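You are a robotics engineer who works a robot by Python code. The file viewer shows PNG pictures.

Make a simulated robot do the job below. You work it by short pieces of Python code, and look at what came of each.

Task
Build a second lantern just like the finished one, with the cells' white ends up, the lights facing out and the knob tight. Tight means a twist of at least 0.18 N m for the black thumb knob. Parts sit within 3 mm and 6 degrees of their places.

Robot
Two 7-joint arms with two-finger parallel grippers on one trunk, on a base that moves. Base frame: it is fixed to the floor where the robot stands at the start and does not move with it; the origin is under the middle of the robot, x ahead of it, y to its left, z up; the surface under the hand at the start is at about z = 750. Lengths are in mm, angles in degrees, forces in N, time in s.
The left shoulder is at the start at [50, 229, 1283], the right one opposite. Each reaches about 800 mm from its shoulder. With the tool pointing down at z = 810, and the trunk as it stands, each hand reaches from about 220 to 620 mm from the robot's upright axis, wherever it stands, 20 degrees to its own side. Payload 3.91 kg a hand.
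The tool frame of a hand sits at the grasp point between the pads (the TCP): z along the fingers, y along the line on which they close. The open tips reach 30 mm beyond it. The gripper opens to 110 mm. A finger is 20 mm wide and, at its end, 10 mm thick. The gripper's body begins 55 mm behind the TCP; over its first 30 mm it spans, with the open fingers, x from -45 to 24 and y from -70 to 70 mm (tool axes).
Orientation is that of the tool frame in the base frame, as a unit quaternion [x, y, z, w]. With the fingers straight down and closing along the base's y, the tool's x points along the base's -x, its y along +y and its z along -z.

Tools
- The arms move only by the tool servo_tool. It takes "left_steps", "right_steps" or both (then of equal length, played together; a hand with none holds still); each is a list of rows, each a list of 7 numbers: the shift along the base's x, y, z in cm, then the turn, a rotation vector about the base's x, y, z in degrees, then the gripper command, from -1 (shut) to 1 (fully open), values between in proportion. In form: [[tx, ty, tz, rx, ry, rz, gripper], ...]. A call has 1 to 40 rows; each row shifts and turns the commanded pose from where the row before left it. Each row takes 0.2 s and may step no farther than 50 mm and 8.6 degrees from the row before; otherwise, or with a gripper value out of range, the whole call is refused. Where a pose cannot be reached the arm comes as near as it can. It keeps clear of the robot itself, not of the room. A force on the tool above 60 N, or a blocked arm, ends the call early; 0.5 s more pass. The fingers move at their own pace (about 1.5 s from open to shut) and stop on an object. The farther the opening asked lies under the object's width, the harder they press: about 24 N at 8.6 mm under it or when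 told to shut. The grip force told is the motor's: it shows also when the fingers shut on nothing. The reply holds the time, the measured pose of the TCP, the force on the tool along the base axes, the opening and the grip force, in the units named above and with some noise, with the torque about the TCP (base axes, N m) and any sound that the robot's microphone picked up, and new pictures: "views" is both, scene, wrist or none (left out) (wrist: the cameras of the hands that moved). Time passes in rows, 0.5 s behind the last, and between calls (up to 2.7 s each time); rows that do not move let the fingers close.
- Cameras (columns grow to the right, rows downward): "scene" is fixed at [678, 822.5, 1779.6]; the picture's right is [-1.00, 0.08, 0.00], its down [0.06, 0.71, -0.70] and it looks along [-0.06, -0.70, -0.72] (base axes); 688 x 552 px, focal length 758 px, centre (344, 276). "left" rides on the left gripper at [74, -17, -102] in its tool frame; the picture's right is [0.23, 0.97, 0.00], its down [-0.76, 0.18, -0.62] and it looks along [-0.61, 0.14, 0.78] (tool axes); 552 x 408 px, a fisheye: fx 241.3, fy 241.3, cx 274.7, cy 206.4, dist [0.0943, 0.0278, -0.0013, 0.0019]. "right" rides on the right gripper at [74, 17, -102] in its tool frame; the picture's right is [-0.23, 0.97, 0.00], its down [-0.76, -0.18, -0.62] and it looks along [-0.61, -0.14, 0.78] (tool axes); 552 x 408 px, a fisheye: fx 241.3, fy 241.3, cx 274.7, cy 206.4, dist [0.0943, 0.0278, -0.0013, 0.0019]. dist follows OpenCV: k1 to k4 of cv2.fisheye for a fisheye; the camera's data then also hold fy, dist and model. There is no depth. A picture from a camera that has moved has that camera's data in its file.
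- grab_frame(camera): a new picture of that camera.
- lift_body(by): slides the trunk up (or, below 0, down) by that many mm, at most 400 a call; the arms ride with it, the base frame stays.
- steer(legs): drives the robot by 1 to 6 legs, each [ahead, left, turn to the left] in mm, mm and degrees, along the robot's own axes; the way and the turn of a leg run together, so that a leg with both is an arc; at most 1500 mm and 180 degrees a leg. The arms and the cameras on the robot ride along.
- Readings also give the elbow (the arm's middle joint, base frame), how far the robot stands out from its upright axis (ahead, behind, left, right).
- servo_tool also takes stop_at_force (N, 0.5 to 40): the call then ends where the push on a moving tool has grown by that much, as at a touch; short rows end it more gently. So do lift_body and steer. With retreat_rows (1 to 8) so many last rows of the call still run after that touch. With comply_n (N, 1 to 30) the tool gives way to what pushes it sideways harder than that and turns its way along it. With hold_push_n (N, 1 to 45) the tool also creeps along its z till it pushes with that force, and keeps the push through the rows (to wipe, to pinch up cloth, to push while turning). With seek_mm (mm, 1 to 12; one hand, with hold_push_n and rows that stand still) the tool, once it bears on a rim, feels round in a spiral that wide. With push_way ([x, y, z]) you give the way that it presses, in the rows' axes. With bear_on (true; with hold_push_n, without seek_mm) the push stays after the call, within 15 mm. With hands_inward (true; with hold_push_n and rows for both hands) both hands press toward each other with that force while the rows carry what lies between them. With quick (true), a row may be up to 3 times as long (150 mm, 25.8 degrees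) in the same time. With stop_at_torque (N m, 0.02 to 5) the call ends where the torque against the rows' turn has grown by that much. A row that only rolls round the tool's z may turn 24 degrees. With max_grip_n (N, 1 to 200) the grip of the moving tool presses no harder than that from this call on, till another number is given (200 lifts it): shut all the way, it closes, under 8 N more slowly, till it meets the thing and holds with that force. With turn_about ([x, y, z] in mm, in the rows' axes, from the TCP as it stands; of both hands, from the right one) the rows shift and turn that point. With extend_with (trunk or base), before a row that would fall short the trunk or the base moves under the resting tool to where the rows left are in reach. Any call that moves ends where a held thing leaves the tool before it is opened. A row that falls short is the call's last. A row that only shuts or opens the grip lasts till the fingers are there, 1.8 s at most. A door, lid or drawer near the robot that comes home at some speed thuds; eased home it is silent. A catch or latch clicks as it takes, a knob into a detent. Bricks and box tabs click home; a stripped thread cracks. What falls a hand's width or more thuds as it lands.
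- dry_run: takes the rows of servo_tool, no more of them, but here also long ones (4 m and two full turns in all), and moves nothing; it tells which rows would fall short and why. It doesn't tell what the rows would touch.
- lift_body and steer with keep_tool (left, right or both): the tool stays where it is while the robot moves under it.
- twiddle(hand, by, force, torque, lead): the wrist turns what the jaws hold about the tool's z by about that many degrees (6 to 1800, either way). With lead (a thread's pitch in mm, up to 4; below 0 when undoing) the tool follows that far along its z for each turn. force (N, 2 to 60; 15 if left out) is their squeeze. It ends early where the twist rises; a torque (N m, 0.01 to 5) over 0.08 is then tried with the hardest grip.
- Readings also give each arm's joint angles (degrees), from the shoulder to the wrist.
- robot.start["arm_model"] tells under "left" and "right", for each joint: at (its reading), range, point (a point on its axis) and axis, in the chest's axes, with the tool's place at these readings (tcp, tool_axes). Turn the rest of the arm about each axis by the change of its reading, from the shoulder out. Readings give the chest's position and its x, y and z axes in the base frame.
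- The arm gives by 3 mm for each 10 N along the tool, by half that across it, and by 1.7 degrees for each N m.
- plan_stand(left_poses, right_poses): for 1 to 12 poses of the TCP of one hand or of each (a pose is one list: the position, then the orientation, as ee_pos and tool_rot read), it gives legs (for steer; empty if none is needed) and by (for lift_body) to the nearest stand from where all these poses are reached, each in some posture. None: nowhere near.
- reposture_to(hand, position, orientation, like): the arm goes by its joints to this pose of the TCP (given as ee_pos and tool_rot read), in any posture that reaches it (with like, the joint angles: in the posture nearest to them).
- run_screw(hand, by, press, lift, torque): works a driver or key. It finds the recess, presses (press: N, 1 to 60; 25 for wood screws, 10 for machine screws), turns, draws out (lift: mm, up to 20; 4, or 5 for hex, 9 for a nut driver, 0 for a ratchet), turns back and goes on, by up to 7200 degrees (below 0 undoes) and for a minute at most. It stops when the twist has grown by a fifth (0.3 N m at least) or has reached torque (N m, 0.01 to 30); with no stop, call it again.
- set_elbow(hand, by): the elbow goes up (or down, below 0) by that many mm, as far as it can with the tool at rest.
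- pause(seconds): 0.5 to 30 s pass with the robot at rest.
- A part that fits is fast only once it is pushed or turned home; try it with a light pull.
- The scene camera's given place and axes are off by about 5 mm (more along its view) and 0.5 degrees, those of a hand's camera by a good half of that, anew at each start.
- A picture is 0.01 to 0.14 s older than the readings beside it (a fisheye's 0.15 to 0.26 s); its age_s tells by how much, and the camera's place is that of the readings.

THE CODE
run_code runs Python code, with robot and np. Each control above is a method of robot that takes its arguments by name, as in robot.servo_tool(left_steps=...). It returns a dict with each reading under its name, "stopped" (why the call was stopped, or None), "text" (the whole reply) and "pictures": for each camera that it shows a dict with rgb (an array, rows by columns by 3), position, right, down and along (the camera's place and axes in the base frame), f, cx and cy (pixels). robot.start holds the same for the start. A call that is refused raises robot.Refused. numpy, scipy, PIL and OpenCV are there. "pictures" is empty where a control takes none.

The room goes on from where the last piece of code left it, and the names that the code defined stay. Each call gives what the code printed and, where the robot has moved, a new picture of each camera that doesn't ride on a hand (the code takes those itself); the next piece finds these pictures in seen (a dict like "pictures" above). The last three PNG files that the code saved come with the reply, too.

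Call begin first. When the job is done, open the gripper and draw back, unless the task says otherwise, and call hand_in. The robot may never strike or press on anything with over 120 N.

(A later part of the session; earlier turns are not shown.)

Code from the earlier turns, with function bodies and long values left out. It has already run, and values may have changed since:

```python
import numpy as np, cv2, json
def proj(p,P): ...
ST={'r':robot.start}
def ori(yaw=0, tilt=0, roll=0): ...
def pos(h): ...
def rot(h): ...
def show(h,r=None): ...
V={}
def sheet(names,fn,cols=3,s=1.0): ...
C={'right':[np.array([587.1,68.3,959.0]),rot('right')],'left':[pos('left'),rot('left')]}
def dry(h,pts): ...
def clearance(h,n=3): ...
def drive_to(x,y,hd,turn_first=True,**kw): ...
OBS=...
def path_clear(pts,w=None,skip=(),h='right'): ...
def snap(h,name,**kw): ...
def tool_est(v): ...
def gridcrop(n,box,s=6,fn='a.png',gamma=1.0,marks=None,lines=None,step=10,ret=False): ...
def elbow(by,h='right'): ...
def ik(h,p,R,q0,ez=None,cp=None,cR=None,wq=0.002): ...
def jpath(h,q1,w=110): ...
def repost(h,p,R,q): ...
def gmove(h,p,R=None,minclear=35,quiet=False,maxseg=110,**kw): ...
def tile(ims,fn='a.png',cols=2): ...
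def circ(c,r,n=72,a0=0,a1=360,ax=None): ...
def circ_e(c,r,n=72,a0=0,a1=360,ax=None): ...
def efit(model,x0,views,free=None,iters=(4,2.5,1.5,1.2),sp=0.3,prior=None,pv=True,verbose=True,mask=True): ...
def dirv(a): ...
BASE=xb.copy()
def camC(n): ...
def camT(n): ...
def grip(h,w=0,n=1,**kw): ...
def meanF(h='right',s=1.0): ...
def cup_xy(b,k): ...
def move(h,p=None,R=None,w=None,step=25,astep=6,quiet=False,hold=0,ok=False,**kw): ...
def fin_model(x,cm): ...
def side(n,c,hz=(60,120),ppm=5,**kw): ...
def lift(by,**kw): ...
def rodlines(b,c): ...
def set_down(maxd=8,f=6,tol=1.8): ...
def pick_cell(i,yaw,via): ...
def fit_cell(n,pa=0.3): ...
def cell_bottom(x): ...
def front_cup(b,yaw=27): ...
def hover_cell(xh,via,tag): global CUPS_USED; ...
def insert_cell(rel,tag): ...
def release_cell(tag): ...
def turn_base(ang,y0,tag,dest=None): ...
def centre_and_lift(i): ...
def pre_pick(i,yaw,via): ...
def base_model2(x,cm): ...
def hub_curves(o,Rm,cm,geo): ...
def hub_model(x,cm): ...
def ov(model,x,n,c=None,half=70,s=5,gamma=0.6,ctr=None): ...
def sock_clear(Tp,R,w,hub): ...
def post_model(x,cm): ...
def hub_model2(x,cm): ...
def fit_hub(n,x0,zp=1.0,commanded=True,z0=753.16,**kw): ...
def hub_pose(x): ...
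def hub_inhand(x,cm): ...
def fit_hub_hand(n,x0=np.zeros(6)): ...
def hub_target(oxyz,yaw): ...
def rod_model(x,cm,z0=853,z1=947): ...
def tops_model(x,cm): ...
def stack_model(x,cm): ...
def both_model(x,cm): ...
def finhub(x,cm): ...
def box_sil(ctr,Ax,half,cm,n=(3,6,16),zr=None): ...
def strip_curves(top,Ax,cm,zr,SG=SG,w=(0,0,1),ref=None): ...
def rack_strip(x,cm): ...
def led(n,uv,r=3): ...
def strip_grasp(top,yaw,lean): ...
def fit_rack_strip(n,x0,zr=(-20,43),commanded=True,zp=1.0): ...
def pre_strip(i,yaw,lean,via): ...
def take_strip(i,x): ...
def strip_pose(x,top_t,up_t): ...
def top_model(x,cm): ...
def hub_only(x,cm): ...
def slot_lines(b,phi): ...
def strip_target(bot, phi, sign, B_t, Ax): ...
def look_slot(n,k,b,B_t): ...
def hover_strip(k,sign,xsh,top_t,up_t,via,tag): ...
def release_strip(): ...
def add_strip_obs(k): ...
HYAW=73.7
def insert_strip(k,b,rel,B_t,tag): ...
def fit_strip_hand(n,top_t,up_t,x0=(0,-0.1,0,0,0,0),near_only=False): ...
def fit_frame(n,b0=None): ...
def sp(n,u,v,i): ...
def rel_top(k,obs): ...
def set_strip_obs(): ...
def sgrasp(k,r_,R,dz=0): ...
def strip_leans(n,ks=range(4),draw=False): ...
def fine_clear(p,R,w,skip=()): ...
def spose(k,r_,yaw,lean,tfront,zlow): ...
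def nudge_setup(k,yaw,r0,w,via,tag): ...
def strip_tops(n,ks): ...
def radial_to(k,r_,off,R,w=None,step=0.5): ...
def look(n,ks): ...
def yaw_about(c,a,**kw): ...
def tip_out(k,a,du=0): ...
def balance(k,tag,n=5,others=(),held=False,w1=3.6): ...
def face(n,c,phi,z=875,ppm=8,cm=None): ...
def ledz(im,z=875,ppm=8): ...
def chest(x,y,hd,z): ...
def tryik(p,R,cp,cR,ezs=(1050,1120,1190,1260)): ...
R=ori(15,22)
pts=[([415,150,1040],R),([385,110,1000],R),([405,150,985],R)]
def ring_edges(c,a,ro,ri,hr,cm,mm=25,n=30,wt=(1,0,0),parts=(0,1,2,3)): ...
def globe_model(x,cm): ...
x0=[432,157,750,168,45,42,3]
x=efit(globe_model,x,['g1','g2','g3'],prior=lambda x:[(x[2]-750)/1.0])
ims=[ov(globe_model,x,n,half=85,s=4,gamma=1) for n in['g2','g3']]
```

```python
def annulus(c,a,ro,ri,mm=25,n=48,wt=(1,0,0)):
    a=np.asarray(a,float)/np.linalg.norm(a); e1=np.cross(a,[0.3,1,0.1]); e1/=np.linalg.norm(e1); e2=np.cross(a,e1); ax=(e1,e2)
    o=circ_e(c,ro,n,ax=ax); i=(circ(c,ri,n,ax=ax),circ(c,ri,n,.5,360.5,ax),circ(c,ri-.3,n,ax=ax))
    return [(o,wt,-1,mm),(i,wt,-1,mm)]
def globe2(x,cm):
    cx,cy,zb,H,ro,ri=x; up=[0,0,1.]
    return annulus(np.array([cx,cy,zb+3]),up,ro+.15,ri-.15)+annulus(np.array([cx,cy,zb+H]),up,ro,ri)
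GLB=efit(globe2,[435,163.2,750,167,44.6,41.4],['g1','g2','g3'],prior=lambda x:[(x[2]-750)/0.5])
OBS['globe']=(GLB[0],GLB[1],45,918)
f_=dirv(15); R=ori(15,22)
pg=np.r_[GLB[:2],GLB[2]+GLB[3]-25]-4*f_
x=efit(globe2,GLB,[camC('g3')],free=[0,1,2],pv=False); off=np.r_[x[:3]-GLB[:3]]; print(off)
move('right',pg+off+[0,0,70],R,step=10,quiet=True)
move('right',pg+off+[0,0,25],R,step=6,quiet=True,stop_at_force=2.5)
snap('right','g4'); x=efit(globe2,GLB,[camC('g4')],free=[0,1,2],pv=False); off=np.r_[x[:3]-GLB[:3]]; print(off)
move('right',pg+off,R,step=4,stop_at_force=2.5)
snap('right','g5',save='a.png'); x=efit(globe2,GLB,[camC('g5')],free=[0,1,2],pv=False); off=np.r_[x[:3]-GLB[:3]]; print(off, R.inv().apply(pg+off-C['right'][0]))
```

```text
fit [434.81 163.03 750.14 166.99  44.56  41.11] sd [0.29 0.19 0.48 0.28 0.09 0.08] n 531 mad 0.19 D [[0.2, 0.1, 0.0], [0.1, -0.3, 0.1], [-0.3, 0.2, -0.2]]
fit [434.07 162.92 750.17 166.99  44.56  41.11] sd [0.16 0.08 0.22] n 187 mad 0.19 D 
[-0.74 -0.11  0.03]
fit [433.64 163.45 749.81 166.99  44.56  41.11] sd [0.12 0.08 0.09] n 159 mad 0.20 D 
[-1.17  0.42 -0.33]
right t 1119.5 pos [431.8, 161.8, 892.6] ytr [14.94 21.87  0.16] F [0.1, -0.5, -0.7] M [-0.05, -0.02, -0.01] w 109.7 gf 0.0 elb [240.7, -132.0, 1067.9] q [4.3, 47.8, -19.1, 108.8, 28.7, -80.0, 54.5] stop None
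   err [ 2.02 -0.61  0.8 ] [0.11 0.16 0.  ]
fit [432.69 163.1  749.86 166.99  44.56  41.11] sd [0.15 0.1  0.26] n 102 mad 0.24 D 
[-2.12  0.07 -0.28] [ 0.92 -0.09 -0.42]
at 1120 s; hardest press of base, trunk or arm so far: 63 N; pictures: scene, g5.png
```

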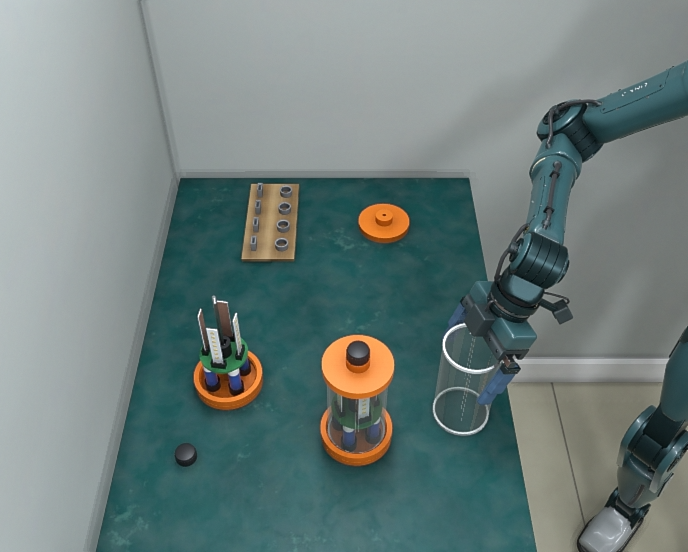

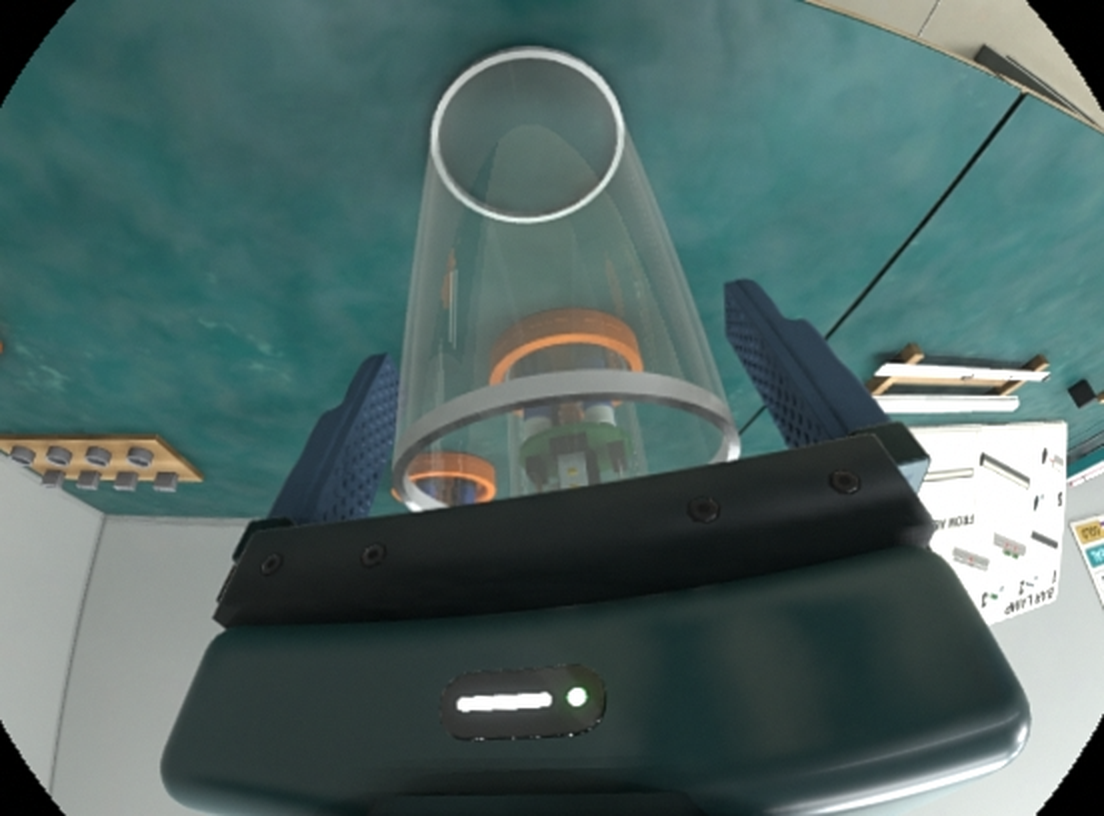

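```python
grip('right',0,max_grip_n=18); print(meanF())
snap('right','g6')
move('right',C['right'][0]+[0,0,6],step=1.5,quiet=True); print(meanF())
move('right',C['right'][0]+[0,0,30],step=6); print(meanF())
snap('right','g7',save='a.png')
for n in ['g5','g6','g7']:
    c=camT(n); Rt=tool_est(V['g5'])[1]
print(ST['r']['right_grip_width'])
```

```text
right t 1121.8 pos [431.8, 161.6, 892.6] ytr [14.94 21.87  0.16] F [0.0, -0.9, -0.4] M [0.0, 0.02, 0.01] w 87.4 gf 16.4 elb [240.7, -132.0, 1067.9] q [4.2, 47.8, -19.1, 108.8, 28.7, -80.0, 54.5] stop None
[ 0.07 -0.48  0.11]
[-0.07  0.3  -1.29]
right t 1127.1 pos [430.5, 162.3, 927.4] ytr [14.94 21.87  0.16] F [-0.2, 0.0, -1.4] M [-0.04, -0.02, 0.01] w 87.4 gf 16.4 elb [250.5, -135.3, 1080.2] q [5.9, 50.4, -17.7, 113.4, 32.1, -84.9, 55.7] stop None
   err [ 0.72 -0.11 -0.4 ] [0.11 0.16 0.  ]
[ 0.08 -0.04 -1.43]
87.4
at 1129 s; hardest press of base, trunk or arm so far: 63 N; pictures: scene, g7.png
```

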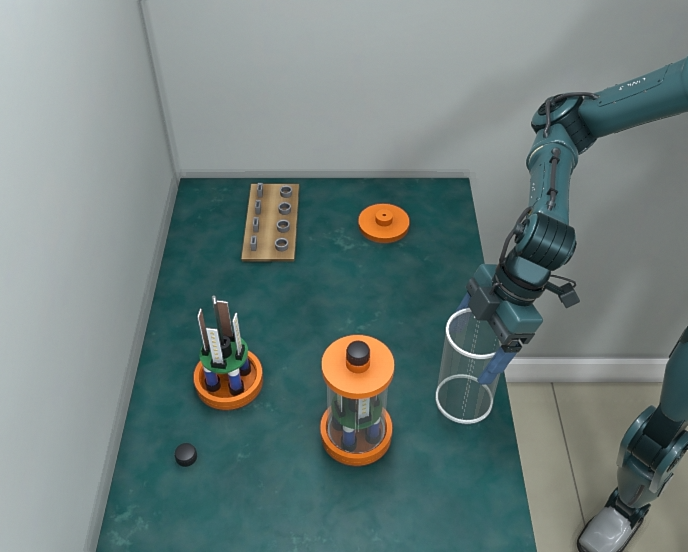

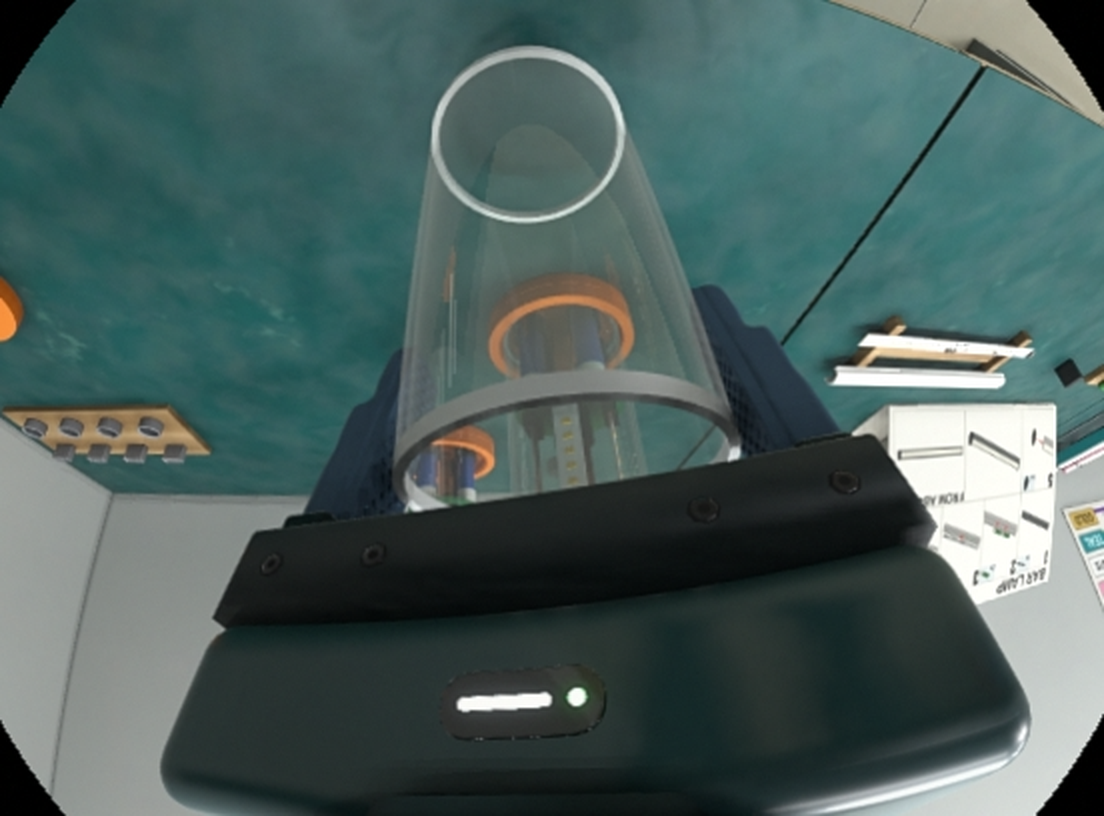

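```python
OBS.pop('globe',None)
R=C['right'][1]
pts=[([440,130,1020],R),([480,50,1140],R)]
print(dry('right',pts))
for p_,R_ in pts: gmove('right',p_,R_,step=15)
print(meanF())
drive_to(88,122,41.8)
snap('right','g8',save='a.png')
```

```text
every row is in reach
right t 1130.6 pos [441.7, 129.0, 1020.1] ytr [14.94 21.9   0.27] F [-0.7, -0.2, -0.8] M [-0.01, 0.01, 0.01] w 87.4 gf 16.3 elb [267.2, -160.4, 1122.8] q [5.7, 59.9, -5.5, 121.3, 46.0, -93.4, 54.4] stop None
   err [ 1.7  -1.    0.1   0.22  0.16  0.04] clr [('side', 188), ('fin', 275), ('finknob', 276)]
right t 1133.9 pos [480.8, 49.4, 1139.9] ytr [14.92 21.77  0.29] F [0.1, -0.1, -1.6] M [-0.05, 0.0, -0.04] w 87.4 gf 17.0 elb [269.1, -193.9, 1175.4] q [-1.0, 69.3, 23.6, 117.3, 64.0, -102.9, 41.3] stop None
   err [ 0.8  -0.6  -0.1   0.2   0.29  0.03] clr [('side', 156), ('finknob', 371), ('fin', 380)]
[-0.05 -0.1  -1.2 ]
[[141.02334340053648, -167.53944794028172, 0.0]] -> [89.7, 121.9, 41.8] None [88.3, 123.2, 1277.9]
right t 1137.1 pos [696.4, 21.7, 1140.3] ytr [14.82 21.87  0.18] F [0.4, 0.5, -1.6] M [0.03, 0.01, 0.01] w 87.4 gf 16.6 elb [486.6, -222.6, 1178.7] q [-0.9, 69.3, 23.5, 117.3, 64.0, -102.9, 41.3] stop None
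left t 1137.1 pos [344.6, 532.1, 1068.6] ytr [41.58 -0.    0.  ] F [0.3, 0.6, -0.9] M [0.0, -0.03, 0.0] w 110.1 gf 0.0 elb [61.2, 613.4, 1195.4] q [70.4, 33.3, -67.8, 99.8, -104.6, 103.3, -118.4] stop None
[('side', 147), ('back', 279), ('finknob', 339)] [('fin', 445), ('table', 446), ('finknob', 456)]
at 1138 s; hardest press of base, trunk or arm so far: 63 N; pictures: scene, g8.png
```

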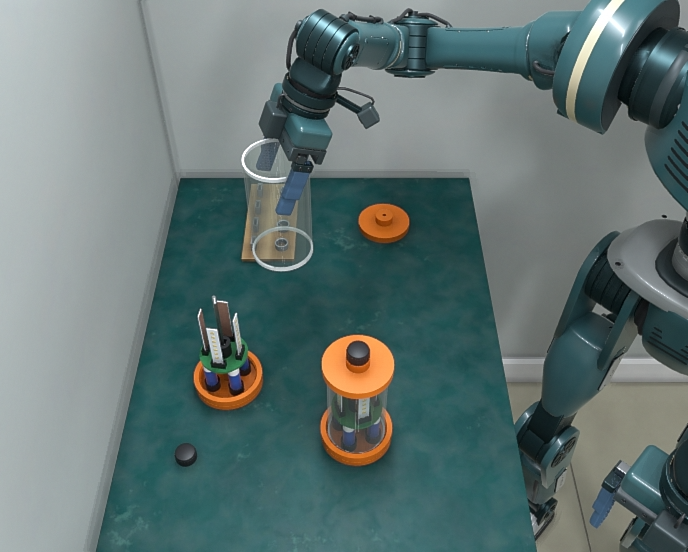

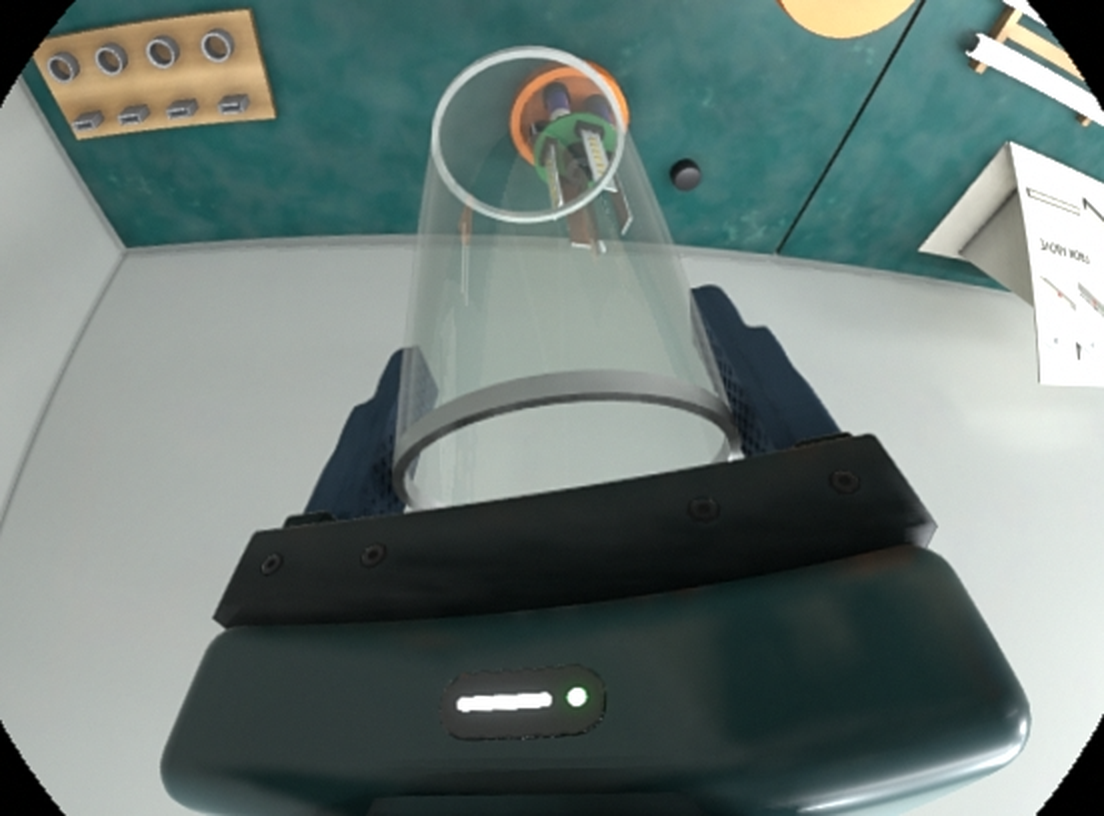

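```python
R5=tool_est(V['g5'])[1]; GA=R5.inv().apply([0,0,1.])
def gring(x,cm): return annulus(np.array(x[:3]),GA,GLB[4]+.15,GLB[5]-.15,mm=20,wt=(0,0,1))
GB0=R5.inv().apply(np.r_[GLB[:2],GLB[2]+3]+off-V['g5']['cpos'])
print(GA,GB0)
for n in['g5','g6','g7','g8']: efit(gring,GB0,[camT(n)],pv=False)
GBt=efit(gring,GB0,[camT('g7')],pv=False)
def gpose(zb,off=np.zeros(3),R=None):
    R=C['right'][1] if R is None else R
    return np.r_[BASE[:2],zb+3]+off-R.apply(GBt)
Rg=ori(15,22); print('axis',Rg.apply(GA), rot('right').apply(GA))
print(dry('right',[(gpose(z,R=Rg),Rg) for z in(990,930,850,760)]))
```

```text
[-0.37  0.   -0.93] [ 48.95  -0.54 130.06]
fit [ 48.84  -0.49 130.44] sd [0.11 0.11 0.43] n 95 mad 0.27 D 
fit [ 48.92  -0.3  130.26] sd [0.1  0.1  0.41] n 95 mad 0.21 D 
fit [ 48.97  -0.25 130.42] sd [0.1  0.1  0.41] n 91 mad 0.20 D 
fit [ 48.96  -0.21 130.29] sd [0.1  0.1  0.42] n 92 mad 0.21 D 
fit [ 48.97  -0.25 130.42] sd [0.1  0.1  0.41] n 91 mad 0.20 D 
axis [-0.  0.  1.] [-0.  0.  1.]
every row is in reach
at 1138 s; hardest press of base, trunk or arm so far: 63 N; pictures: scene
```

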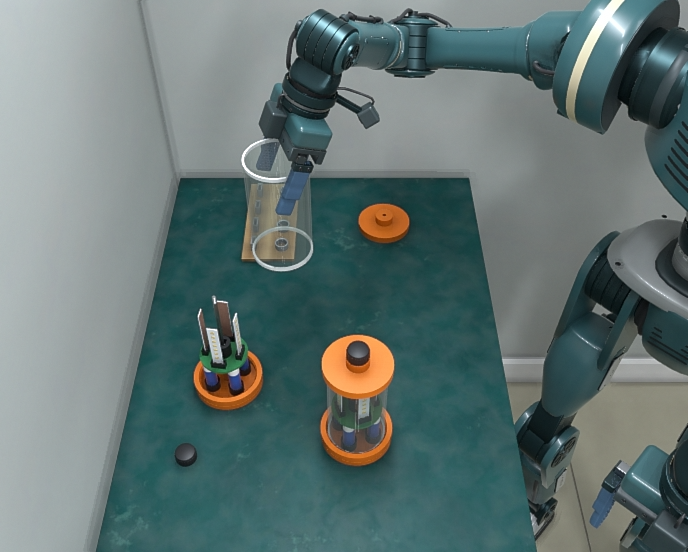

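```python
gmove('right',gpose(990,R=Rg),Rg,step=15)
def top_g(x,cm):
    cx,cy,yaw,dz=x
    return [(circ_e((cx,cy,773.14+dz),55.48,90),(1,0,-1),-1,25)]+hub_model2([cx,cy,830.5+dz,yaw],cm)
def glook(n,x0=None,save='a.png'):
    snap('right',n,settle=0.8); c=camC(n)
    x0=[*BASE[:2],HYAW,0] if x0 is None else x0
    b=efit(top_g,x0,[c],pv=False,prior=lambda x:[(x[3]-x0[3])/1.0,(x[2]-HYAW)/0.7])
    g=efit(gring,GBt,[camT(n)],pv=False,verbose=False,prior=lambda x:[(x-GBt)@GA/0.3])
    Ra=tool_est(V[n])[1]; gw=V[n]['cpos']+Ra.apply(g); ax=Ra.apply(GA)
    print(n,'globe bottom rel. base',(gw-np.r_[b[:2],b[3]+3]).round(2),'slip',(g-GBt).round(2),'tilt',np.degrees(ax[:2]).round(2))
    L=[proj(c,m[0][0]) for m in top_g(b,c) if m[3]<1e8]+[(proj(camT(n),m[0][0]),(0,255,255)) for m in gring(g,None)]
    gridcrop(n,(195,0,345,150),6,gamma=0.8,lines=L)
    return b,gw-np.r_[b[:2],b[3]+3]
b,e=glook('h0')
```

```text
right t 1139.8 pos [802.8, 75.3, 1132.1] ytr [14.82 21.87  0.18] F [0.3, -0.6, -1.8] M [0.01, 0.0, -0.04] w 87.4 gf 16.6 elb [549.6, -146.2, 1185.9] q [43.5, 63.8, -19.7, 89.7, 56.4, -97.1, 32.5] stop None
   err [ 1.8   0.65 -0.16  0.13  0.17 -0.11] clr [('back', 176), ('side', 230), ('rod', 293)]
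fit [801.7   75.79  74.     0.09] sd [0.44 0.16 0.63 0.86] n 58 mad 0.16 D 
h0 globe bottom rel. base [  2.13  -0.16 989.85] slip [0.04 0.05 0.04] tilt [0.04 0.02]
at 1141 s; hardest press of base, trunk or arm so far: 63 N; pictures: scene, a.png
```

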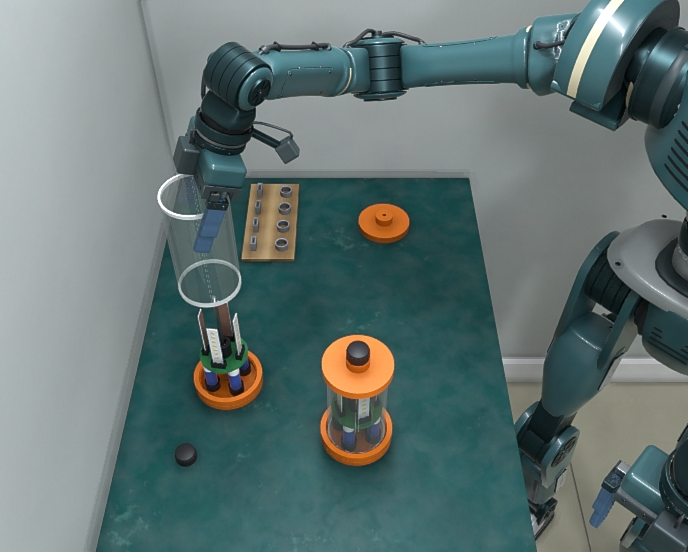

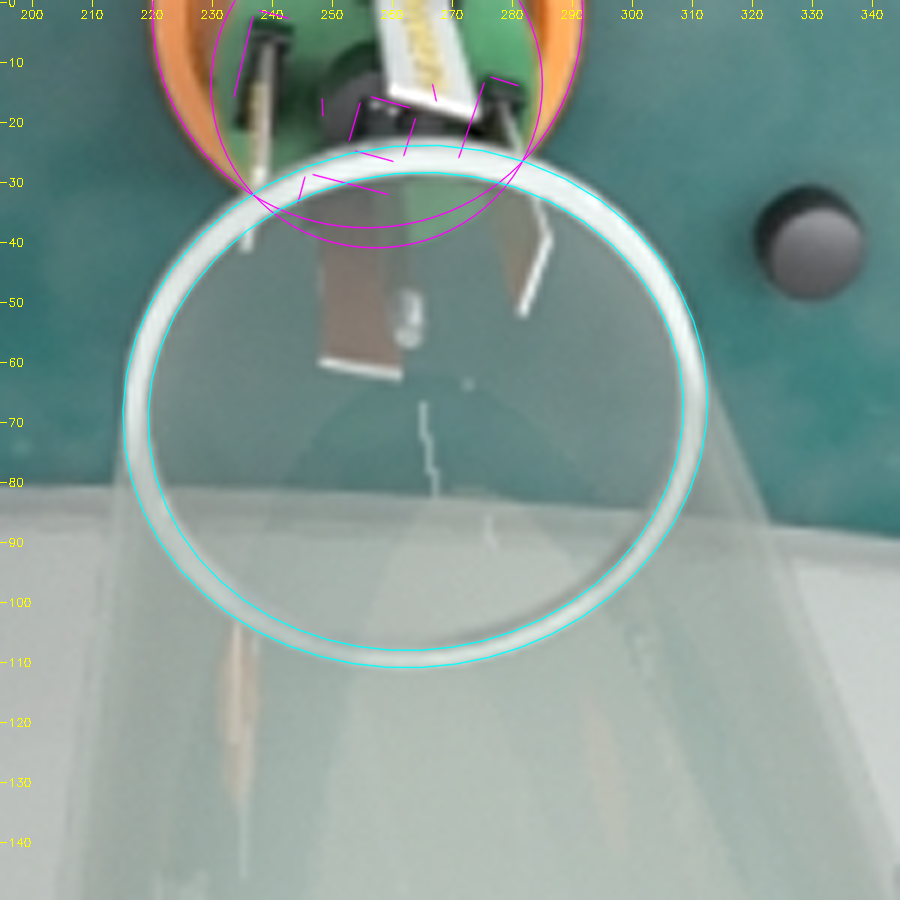

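```python
def gto(z,e,gain=0.8,step=6,f=2.0):
    d=np.r_[-gain*e[:2],0]
    if np.linalg.norm(d)>0.25: move('right',C['right'][0]+d,step=1,quiet=True,stop_at_force=f)
    return move('right',C['right'][0]+[0,0,z-e[2]],step=step,stop_at_force=f,quiet=True)
gto(935,e); b,e=glook('h1',b)
assert np.linalg.norm(e[:2])<3
gto(865,e); b,e=glook('h2',b); show('right')
```

```text
fit [802.82  75.12  74.17  -0.47] sd [0.29 0.14 0.64 0.71] n 56 mad 0.15 D 
h1 globe bottom rel. base [ -0.66   0.69 935.58] slip [0.03 0.05 0.02] tilt [ 0.03 -0.  ]
fit [803.22  75.21  73.64  -1.06] sd [0.28 0.15 0.7  0.63] n 49 mad 0.24 D 
h2 globe bottom rel. base [ -0.26  -0.08 865.68] slip [-0.02  0.   -0.06] tilt [-0.07  0.04]
right t 1150.3 pos [800.8, 73.8, 1006.8] ytr [14.82 21.87  0.18] F [-0.6, 0.0, -0.8] M [0.04, 0.0, 0.01] w 87.4 gf 16.7 elb [523.9, -157.7, 1150.6] q [26.9, 61.8, -20.2, 87.9, 52.1, -79.7, 34.8] stop None
at 1150 s; hardest press of base, trunk or arm so far: 63 N; pictures: scene, a.png
```

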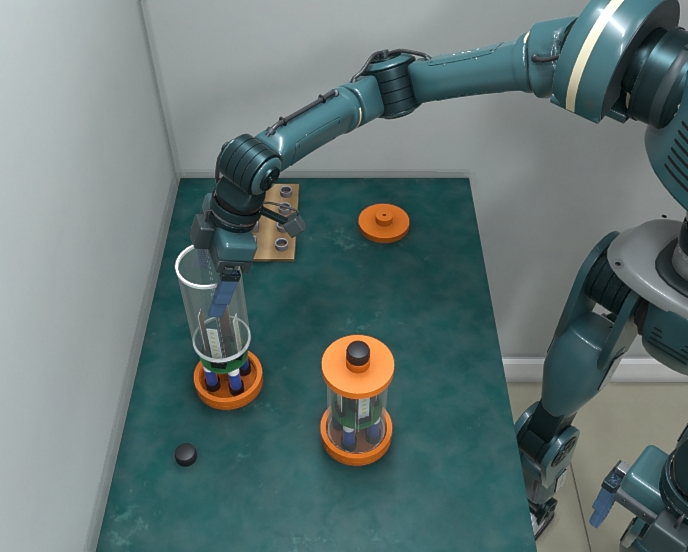

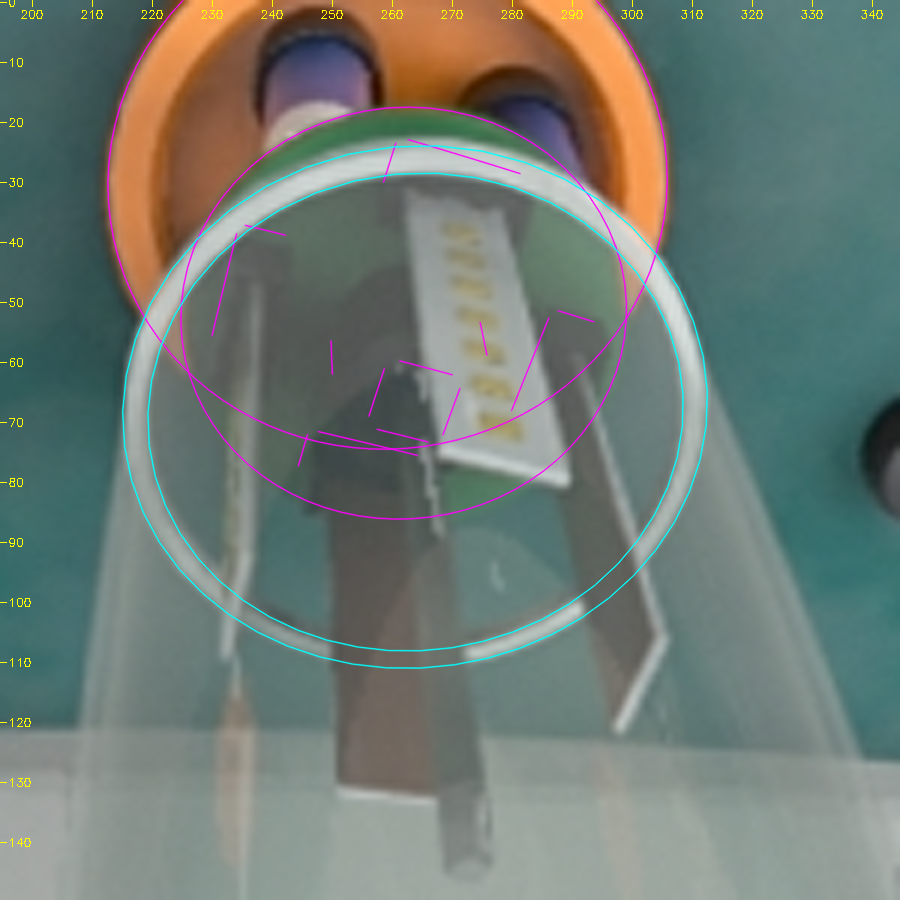

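```python
print('rod top in tool frame at seat',GBt+GA*199.6)
move('right',C['right'][0]+[0,0,125],step=10,quiet=True,stop_at_force=2)
pf=C['right'][0].copy(); pf[:2]=[690,-40]
gmove('right',pf,step=15)
zt0=C['right'][0][2]-(990.7-750)
gmove('right',np.r_[pf[:2],zt0+8],step=15)
snap('right','h3',save='b.png')
move('right',np.r_[pf[:2],zt0+2.5],step=2,stop_at_force=2,quiet=True); print(meanF())
for i in range(8):
    move('right',C['right'][0]-[0,0,0.7],step=0.35,quiet=True); F=meanF(); print(pos('right')[2]-zt0,F)
    if F[2]>-0.6: break
```

```text
rod top in tool frame at seat [-25.34   0.4  -54.84]
right t 1159.3 pos [688.9, -38.2, 1129.0] ytr [15.01 22.08 -0.12] F [0.1, -0.7, -1.5] M [-0.01, -0.01, -0.02] w 87.4 gf 16.8 elb [418.3, -259.4, 1404.1] q [29.8, 120.1, -43.8, 119.0, 93.3, -51.9, 41.6] stop None
   err [-1.1   1.8  -2.83 -0.09 -0.11 -0.03] clr [('side', 105), ('back', 282), ('rod', 361)]
right t 1164.4 pos [691.0, -41.1, 897.4] ytr [15.01 21.97 -0.1 ] F [0.2, 0.1, -1.6] M [0.0, 0.01, -0.01] w 87.4 gf 16.8 elb [493.3, -241.6, 1274.4] q [17.4, 93.2, -60.1, 106.2, 52.1, -35.4, 65.4] stop None
   err [ 1.   -1.1  -1.73 -0.1   0.   -0.03] clr [('side', 131), ('fin', 189), ('rod', 200)]
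[-0.19  0.31 -1.34]
1.968232252234543 [-0.2  -0.19 -1.23]
1.2682322522344975 [ 0.05 -0.28 -0.21]
at 1171 s; hardest press of base, trunk or arm so far: 63 N; pictures: scene, h3.png
```

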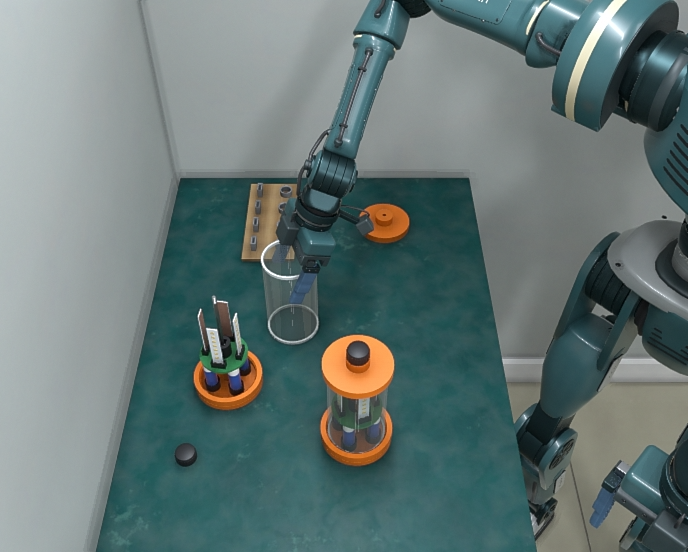

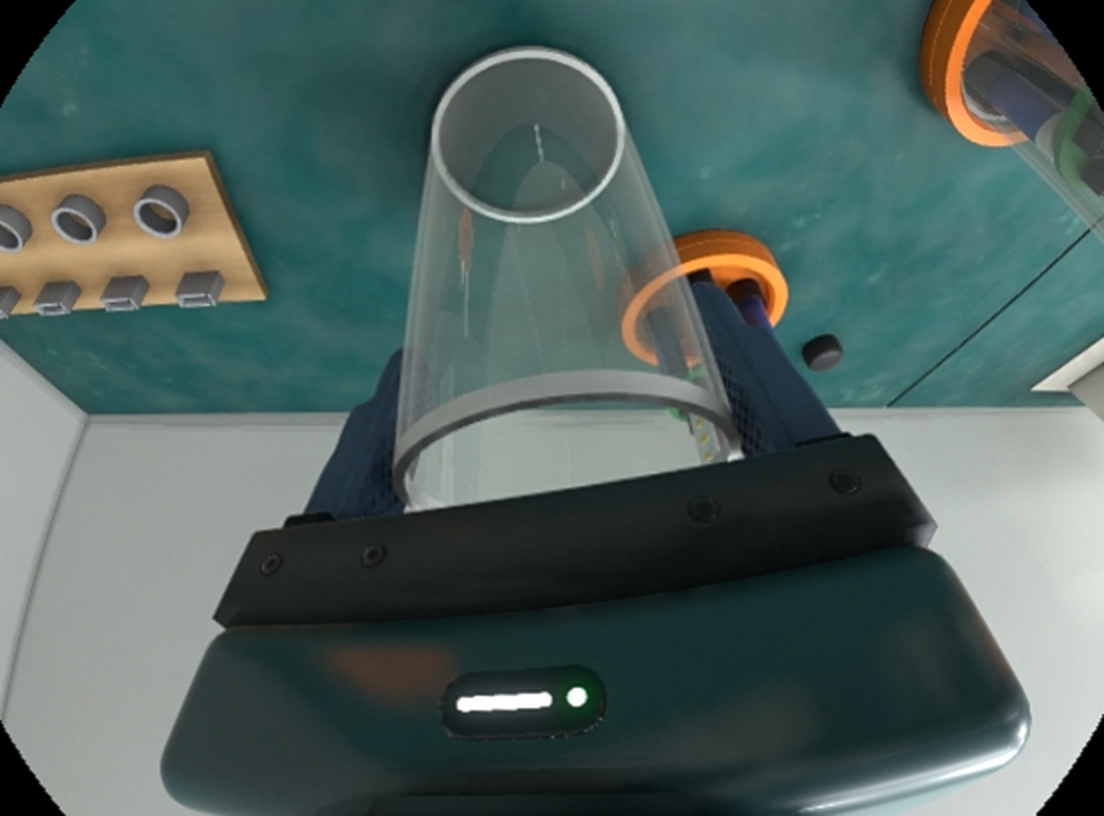

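```python
grip('right',110)
snap('right','h4'); 
p4=C['right'][0].copy()
move('right',p4+[0,0,75],step=8,quiet=True)
elbow(-150); 
print(pos('right')-C['right'][0], ST['r']['right_joint angles'])
```

```text
right t 1172.3 pos [690.9, -39.4, 892.3] ytr [15.01 21.97 -0.1 ] F [-0.2, -0.2, -0.3] M [-0.04, 0.02, 0.01] w 109.9 gf 0.0 elb [495.2, -238.6, 1271.8] q [17.1, 92.3, -60.3, 105.5, 51.2, -35.2, 65.9] stop None
elbow [418.5, -275.7, 1186.2] [134.0, 113.6, -146.4, 113.1, 55.3, -65.7, 39.6] [('side', 88), ('fin', 235), ('rod', 236)]
[ 1.1   0.1  -0.23] [134.0, 113.6, -146.4, 113.1, 55.3, -65.7, 39.6]
at 1179 s; hardest press of base, trunk or arm so far: 63 N; pictures: scene
```

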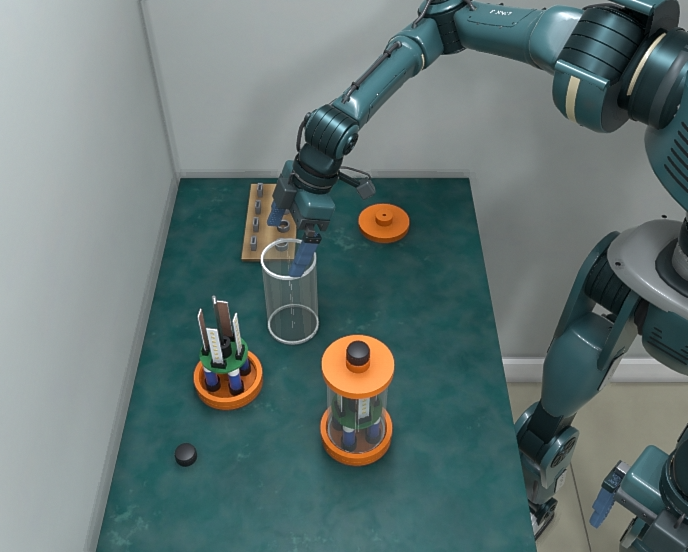

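```python
OBS['globe']=(695,-39,45,918)
print(dry('right',[([700,-20,1080],Rg)]))
r=move('right',[700,-20,1080],Rg,step=15,ok=True); print(clearance('right'))
qn,e_=ik('right',np.array([720,0,1080.]),Rg,[0,60,10,110,50,-95,40],1130); print(qn,e_)
jpath('right',qn)
```

```text
every row is in reach
right t 1180.8 pos [699.6, -19.8, 1080.6] ytr [14.91 21.96 -0.2 ] F [0.4, 0.5, 0.0] M [0.0, 0.02, 0.01] w 109.9 gf 0.1 elb [446.1, -280.2, 1240.8] q [118.0, 104.7, -116.6, 117.2, 69.6, -77.0, 41.9] stop None
   err [-0.4  0.2  0.6] [-0.19 -0.01 -0.16]
[('side', 91), ('back', 271), ('globe', 291)]
[ -6.13  60.36  25.47 112.72  54.46 -97.97  31.83] 5.076728855751836e-05
0.0 [ 700.23  -20.66 1081.3 ] [ 445.73 -275.07 1240.23] ('side', np.float64(91.16859335879178)) [('globe', 131.8)]
0.12 [ 718.88  -13.18 1117.95] [ 465.   -264.34 1267.49] ('side', np.float64(103.55838911099158)) [('rod', 148.3)]
0.25 [ 729.49   14.   1143.35] [ 487.44 -246.26 1280.02] ('side', np.float64(123.5684402966645)) [('rod', 160.8)]
0.38 [ 732.25   48.71 1155.38] [ 508.41 -225.7  1276.44] ('side', np.float64(145.93104679590397)) [('back', 170.0)]
0.5 [ 729.7    78.93 1155.6 ] [ 523.33 -207.45 1258.02] ('side', np.float64(165.46530359871718)) [('back', 172.3)]
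0.62 [ 725.91   94.91 1146.51] [ 528.32 -195.54 1228.33] ('side', np.float64(177.8027591229391)) [('finknob', 162.1)]
0.75 [ 724.04   89.7  1129.74] [ 520.69 -192.75 1192.74] ('side', np.float64(179.94117235755778)) [('rod', 151.1)]
0.88 [ 723.71   58.76 1106.49] [ 499.22 -200.23 1157.7 ] ('side', np.float64(170.61298024847582)) [('rod', 138.8)]
1.0 [ 720.    0. 1080.] [ 464.37 -217.37 1130.  ] ('side', np.float64(150.47882873076605)) [('rod', 119.7)]
at 1181 s; hardest press of base, trunk or arm so far: 63 N; pictures: scene
```

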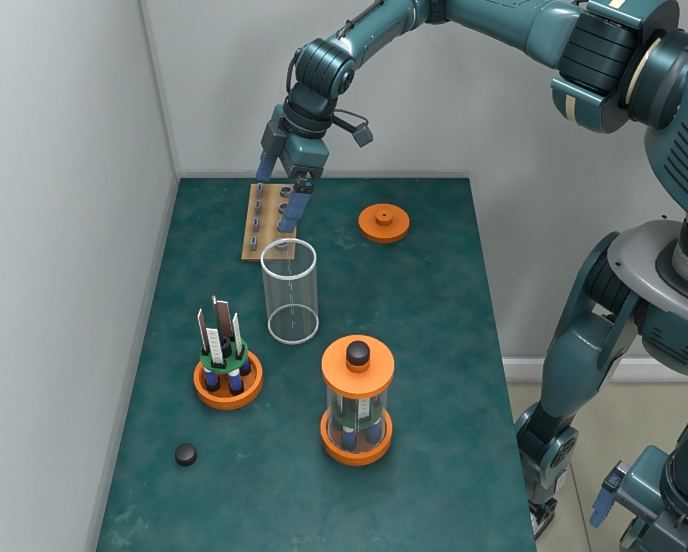

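```python
repost('right',[720,0,1080],Rg,qn)
gmove('right',p4+[0,0,80],Rg)
snap('right','h5')
GL2=efit(globe2,[*(p4+Rg.apply(GBt))[:2],750.1,*GLB[3:]],[camC('h5')],free=[0,1,2],pv=False,iters=(6,4,2.5,1.5))
pg=np.r_[GL2[:2],GL2[2]+GL2[3]-14]-6*f_
move('right',pg+[0,0,20],step=8,quiet=True,stop_at_force=2.5)
snap('right','h6'); GL2=efit(globe2,GL2,[camC('h6')],free=[0,1,2],pv=False); pg=np.r_[GL2[:2],GL2[2]+GL2[3]-14]-6*f_
move('right',pg,step=4,stop_at_force=2.5)
snap('right','h7',save='a.png'); GL2=efit(globe2,GL2,[camC('h7')],free=[0,1,2],pv=False); pg=np.r_[GL2[:2],GL2[2]+GL2[3]-14]-6*f_; print(Rg.inv().apply(pg-C['right'][0]))
```

```text
right t 1185.4 pos [720.0, 2.2, 1081.3] ytr [14.87 21.73 -0.05] F [0.1, 0.6, 0.3] M [0.01, -0.02, -0.02] w 109.9 gf 0.0 elb [465.3, -216.2, 1133.5] q [-5.7, 60.6, 25.0, 112.4, 54.6, -98.1, 31.9] stop None
[('side', 150), ('globe', 250), ('back', 252)]
right t 1186.9 pos [689.4, -40.6, 971.6] ytr [15.01 21.86 -0.09] F [0.1, 0.2, 0.1] M [-0.01, 0.0, 0.01] w 109.9 gf 0.1 elb [383.3, -229.7, 1080.9] q [-23.3, 46.1, 31.7, 113.8, 44.3, -85.5, 23.3] stop None
   err [-0.6  -0.6  -0.63 -0.11  0.11 -0.03] clr [('side', 129), ('globe', 184), ('fin', 240)]
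fit [695.4  -38.81 750.16 166.99  44.56  41.11] sd [0.11 0.06 0.15] n 182 mad 0.20 D 
fit [694.63 -38.86 750.6  166.99  44.56  41.11] sd [0.12 0.09 0.11] n 156 mad 0.21 D 
right t 1192.0 pos [688.0, -40.5, 903.2] ytr [15.01 21.6  -0.17] F [-0.1, 0.3, 0.5] M [-0.01, 0.0, 0.02] w 109.9 gf 0.2 elb [368.0, -222.2, 1061.8] q [-22.9, 41.8, 24.7, 106.7, 38.6, -75.7, 21.2] stop None
   err [-0.84 -0.09 -0.39] [-0.26  0.34 -0.06]
fit [694.29 -39.92 750.44 166.99  44.56  41.11] sd [0.13 0.09 0.13] n 114 mad 0.22 D 
[ 0.62 -0.94 -0.08]
at 1193 s; hardest press of base, trunk or arm so far: 63 N; pictures: scene, h7.png
```

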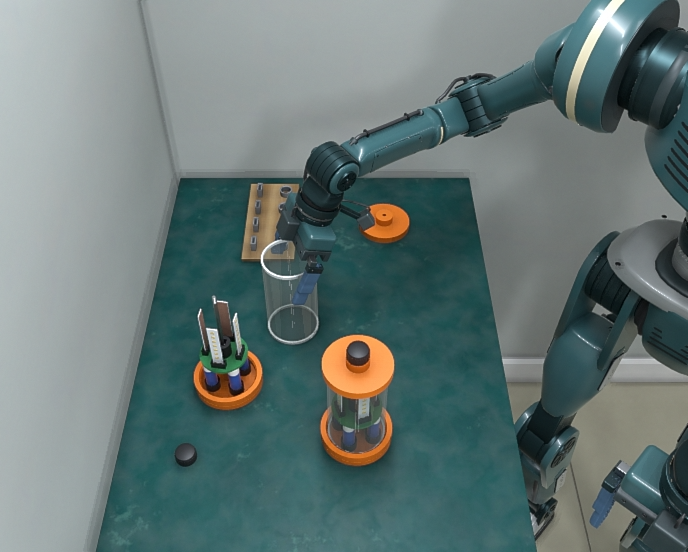

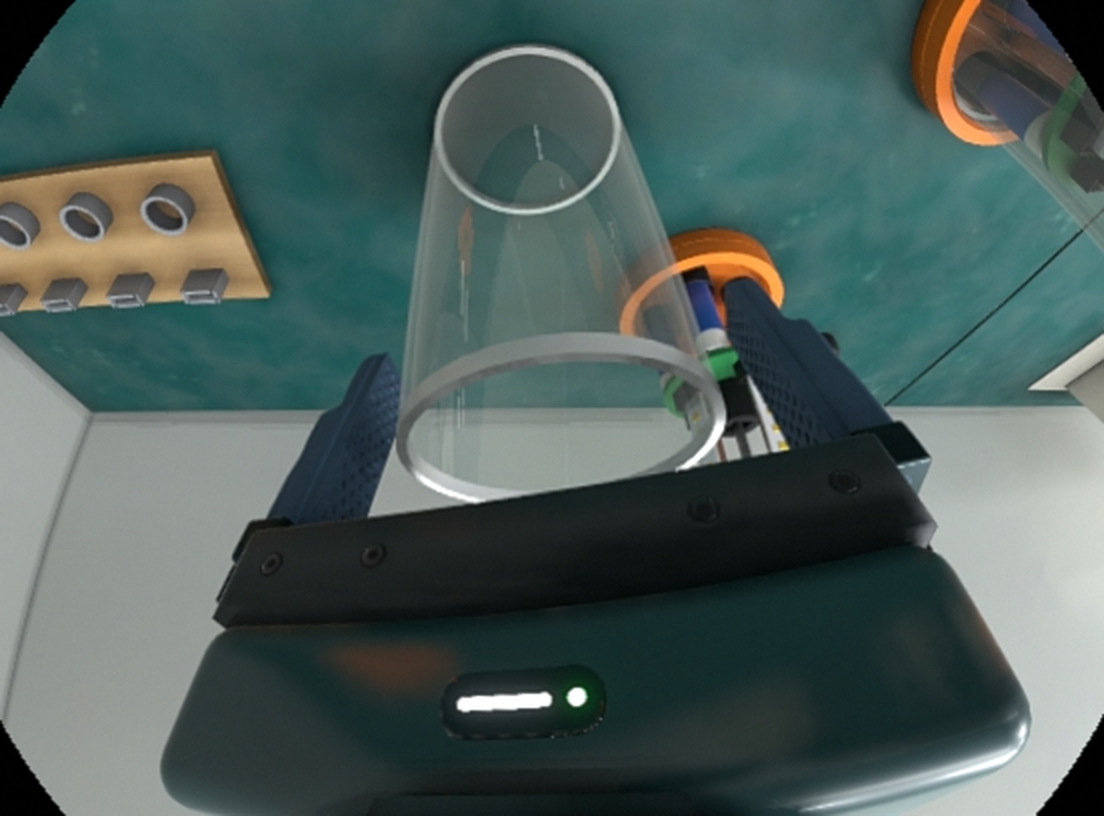

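```python
move('right',C['right'][0]+Rg.apply([0,-0.6,0]),step=0.5,quiet=True,hold=1)
snap('right','h8'); R5=tool_est(V['h8'])[1]; GA=R5.inv().apply([0,0,1.])
GL2=efit(globe2,GL2,[camC('h8')],free=[0,1,2],pv=False); GB0=R5.inv().apply(np.r_[GL2[:2],GL2[2]+3]-V['h8']['cpos'])
grip('right',0,max_grip_n=18); print(meanF())
move('right',C['right'][0]+[0,0,6],step=1.5,quiet=True)
move('right',C['right'][0]+[0,0,25],step=6,quiet=True); print(meanF()); OBS.pop('globe',None)
snap('right','h9'); GBt=efit(gring,GB0,[camT('h9')],pv=False,prior=lambda x:[(x-GB0)@GA/0.4]); print(GB0,'rod top at seat',GBt+GA*199.6)
for p_ in [[695,10,990],[700,22,1060],[702,25,1110],[704,27,1141]]:
    gmove('right',p_,Rg,step=15,maxseg=50)
snap('right','h10'); g=efit(gring,GBt,[camT('h10')],pv=False); print('bottom z',(C['right'][0]+Rg.apply(g))[2]-3)
```

```text
fit [694.49 -39.42 750.44 166.99  44.56  41.11] sd [0.12 0.09 0.12] n 113 mad 0.20 D 
right t 1195.6 pos [689.0, -41.5, 903.5] ytr [15.01 21.71 -0.19] F [-0.5, 0.2, 0.6] M [0.0, -0.01, 0.02] w 87.3 gf 16.6 elb [367.2, -222.1, 1064.3] q [-23.1, 41.8, 24.8, 106.8, 38.6, -75.7, 21.1] stop None
[-0.02  0.28 -0.18]
[-0.08  0.01 -1.19]
fit [ 50.38   0.31 141.45] sd [0.1  0.11 0.32] n 91 mad 0.21 D 
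[ 50.17   0.26 141.63] rod top at seat [-23.38   0.09 -44.02]
right t 1203.5 pos [694.9, 11.2, 990.9] ytr [14.98 21.62 -0.05] F [0.6, -0.3, -1.7] M [0.0, 0.02, -0.03] w 87.3 gf 16.8 elb [419.2, -206.2, 1079.0] q [-12.4, 48.8, 21.3, 114.5, 42.3, -90.6, 30.4] stop None
   err [-0.1   1.2   0.9  -0.15  0.36 -0.04] clr [('side', 154), ('finknob', 222), ('fin', 224)]
right t 1206.0 pos [699.2, 21.2, 1062.4] ytr [14.98 21.62 -0.05] F [0.0, -0.3, -1.1] M [0.0, 0.04, -0.02] w 87.3 gf 16.6 elb [454.4, -199.4, 1106.8] q [-3.6, 54.7, 21.4, 116.8, 48.8, -100.7, 33.9] stop None
   err [-0.8  -0.8   2.4  -0.15  0.36 -0.04] clr [('side', 165), ('lid', 270), ('finknob', 271)]
right t 1207.3 pos [701.5, 24.4, 1110.3] ytr [14.89 21.6  -0.15] F [-0.1, -0.2, -1.1] M [0.01, 0.01, 0.02] w 87.3 gf 16.8 elb [481.6, -218.4, 1154.3] q [-1.6, 65.6, 20.9, 116.8, 59.3, -100.8, 39.9] stop None
   err [-0.5  -0.6   0.3  -0.24  0.35 -0.17] clr [('side', 151), ('back', 273), ('finknob', 312)]
elbow [495.7, -203.7, 1157.1] [6.9, 65.2, 18.7, 116.0, 60.3, -106.9, 39.1] [('side', 166), ('back', 270), ('lid', 323)]
right t 1209.1 pos [702.7, 27.8, 1141.2] ytr [14.98 21.62 -0.05] F [0.4, -0.2, -1.4] M [0.01, -0.03, 0.01] w 87.3 gf 16.6 elb [495.7, -203.7, 1157.1] q [6.9, 65.2, 18.7, 116.0, 60.3, -106.9, 39.1] stop None
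   err [-1.3   0.9   0.2  -0.24  0.35 -0.17] clr [('side', 166), ('back', 270), ('lid', 323)]
fit [ 50.31   0.35 141.28] sd [0.1  0.1  0.44] n 92 mad 0.20 D 
bottom z 988.1625821935372
at 1210 s; hardest press of base, trunk or arm so far: 63 N; pictures: scene
```

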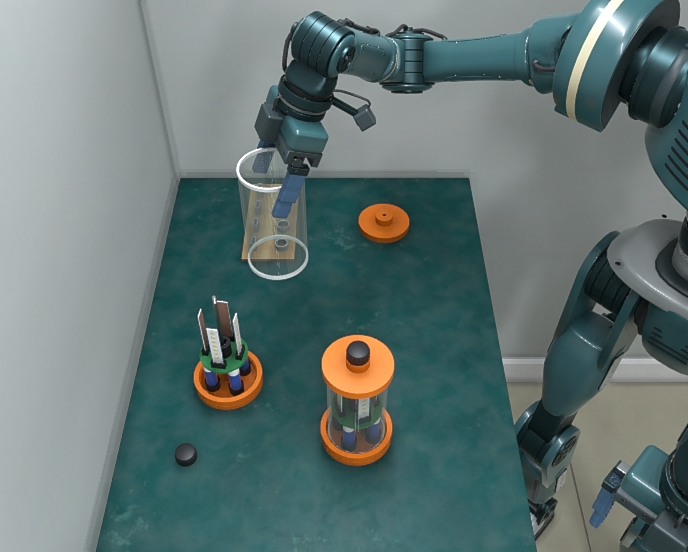

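```python
gmove('right',gpose(988,R=Rg),Rg,step=15,maxseg=60)
b,e=glook('i0'); assert np.linalg.norm(e[:2])<5
gto(935,e); b,e=glook('i1',b); assert np.linalg.norm(e[:2])<3
gto(870,e); b,e=glook('i2',b); assert np.linalg.norm(e[:2])<2.5
gto(838,e,step=4); b,e=glook('i3',b); show('right')
```

```text
right t 1212.8 pos [797.8, 74.1, 1138.9] ytr [15.11 21.72 -0.09] F [-0.1, -0.3, -1.2] M [0.0, 0.02, 0.03] w 87.3 gf 16.9 elb [545.2, -139.9, 1181.0] q [42.6, 62.4, -16.4, 90.8, 54.9, -100.0, 31.8] stop None
   err [-0.62  0.72 -2.12 -0.15  0.24  0.07] clr [('back', 179), ('side', 233), ('rod', 297)]
fit [804.43  74.69  74.13  -0.24] sd [0.41 0.15 0.63 0.82] n 56 mad 0.10 D 
i0 globe bottom rel. base [ -0.68   0.13 988.15] slip [ 0.   -0.01  0.06] tilt [-0.03  0.04]
fit [805.22  74.87  74.11  -0.45] sd [0.28 0.13 0.65 0.7 ] n 67 mad 0.17 D 
i1 globe bottom rel. base [ -0.82  -0.1  935.21] slip [-0.04  0.01  0.08] tilt [-0.06  0.03]
fit [804.89  75.48  73.73  -0.71] sd [0.28 0.13 0.69 0.65] n 55 mad 0.22 D 
i2 globe bottom rel. base [ -0.02  -0.55 870.34] slip [ 0.   -0.03 -0.02] tilt [-0.01 -0.02]
fit [804.12  74.97  73.7   -1.21] sd [0.29 0.13 0.7  0.61] n 39 mad 0.12 D 
i3 globe bottom rel. base [  0.93   0.32 838.54] slip [-0.04 -0.04 -0.04] tilt [-0.06  0.01]
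right t 1225.6 pos [799.0, 73.5, 989.9] ytr [15.11 21.72 -0.09] F [-0.2, -0.8, -0.5] M [-0.02, 0.02, -0.01] w 87.3 gf 16.9 elb [520.2, -152.5, 1136.2] q [24.1, 58.7, -17.0, 86.8, 49.0, -79.5, 33.1] stop None
at 1226 s; hardest press of base, trunk or arm so far: 63 N; pictures: scene, a.png
```

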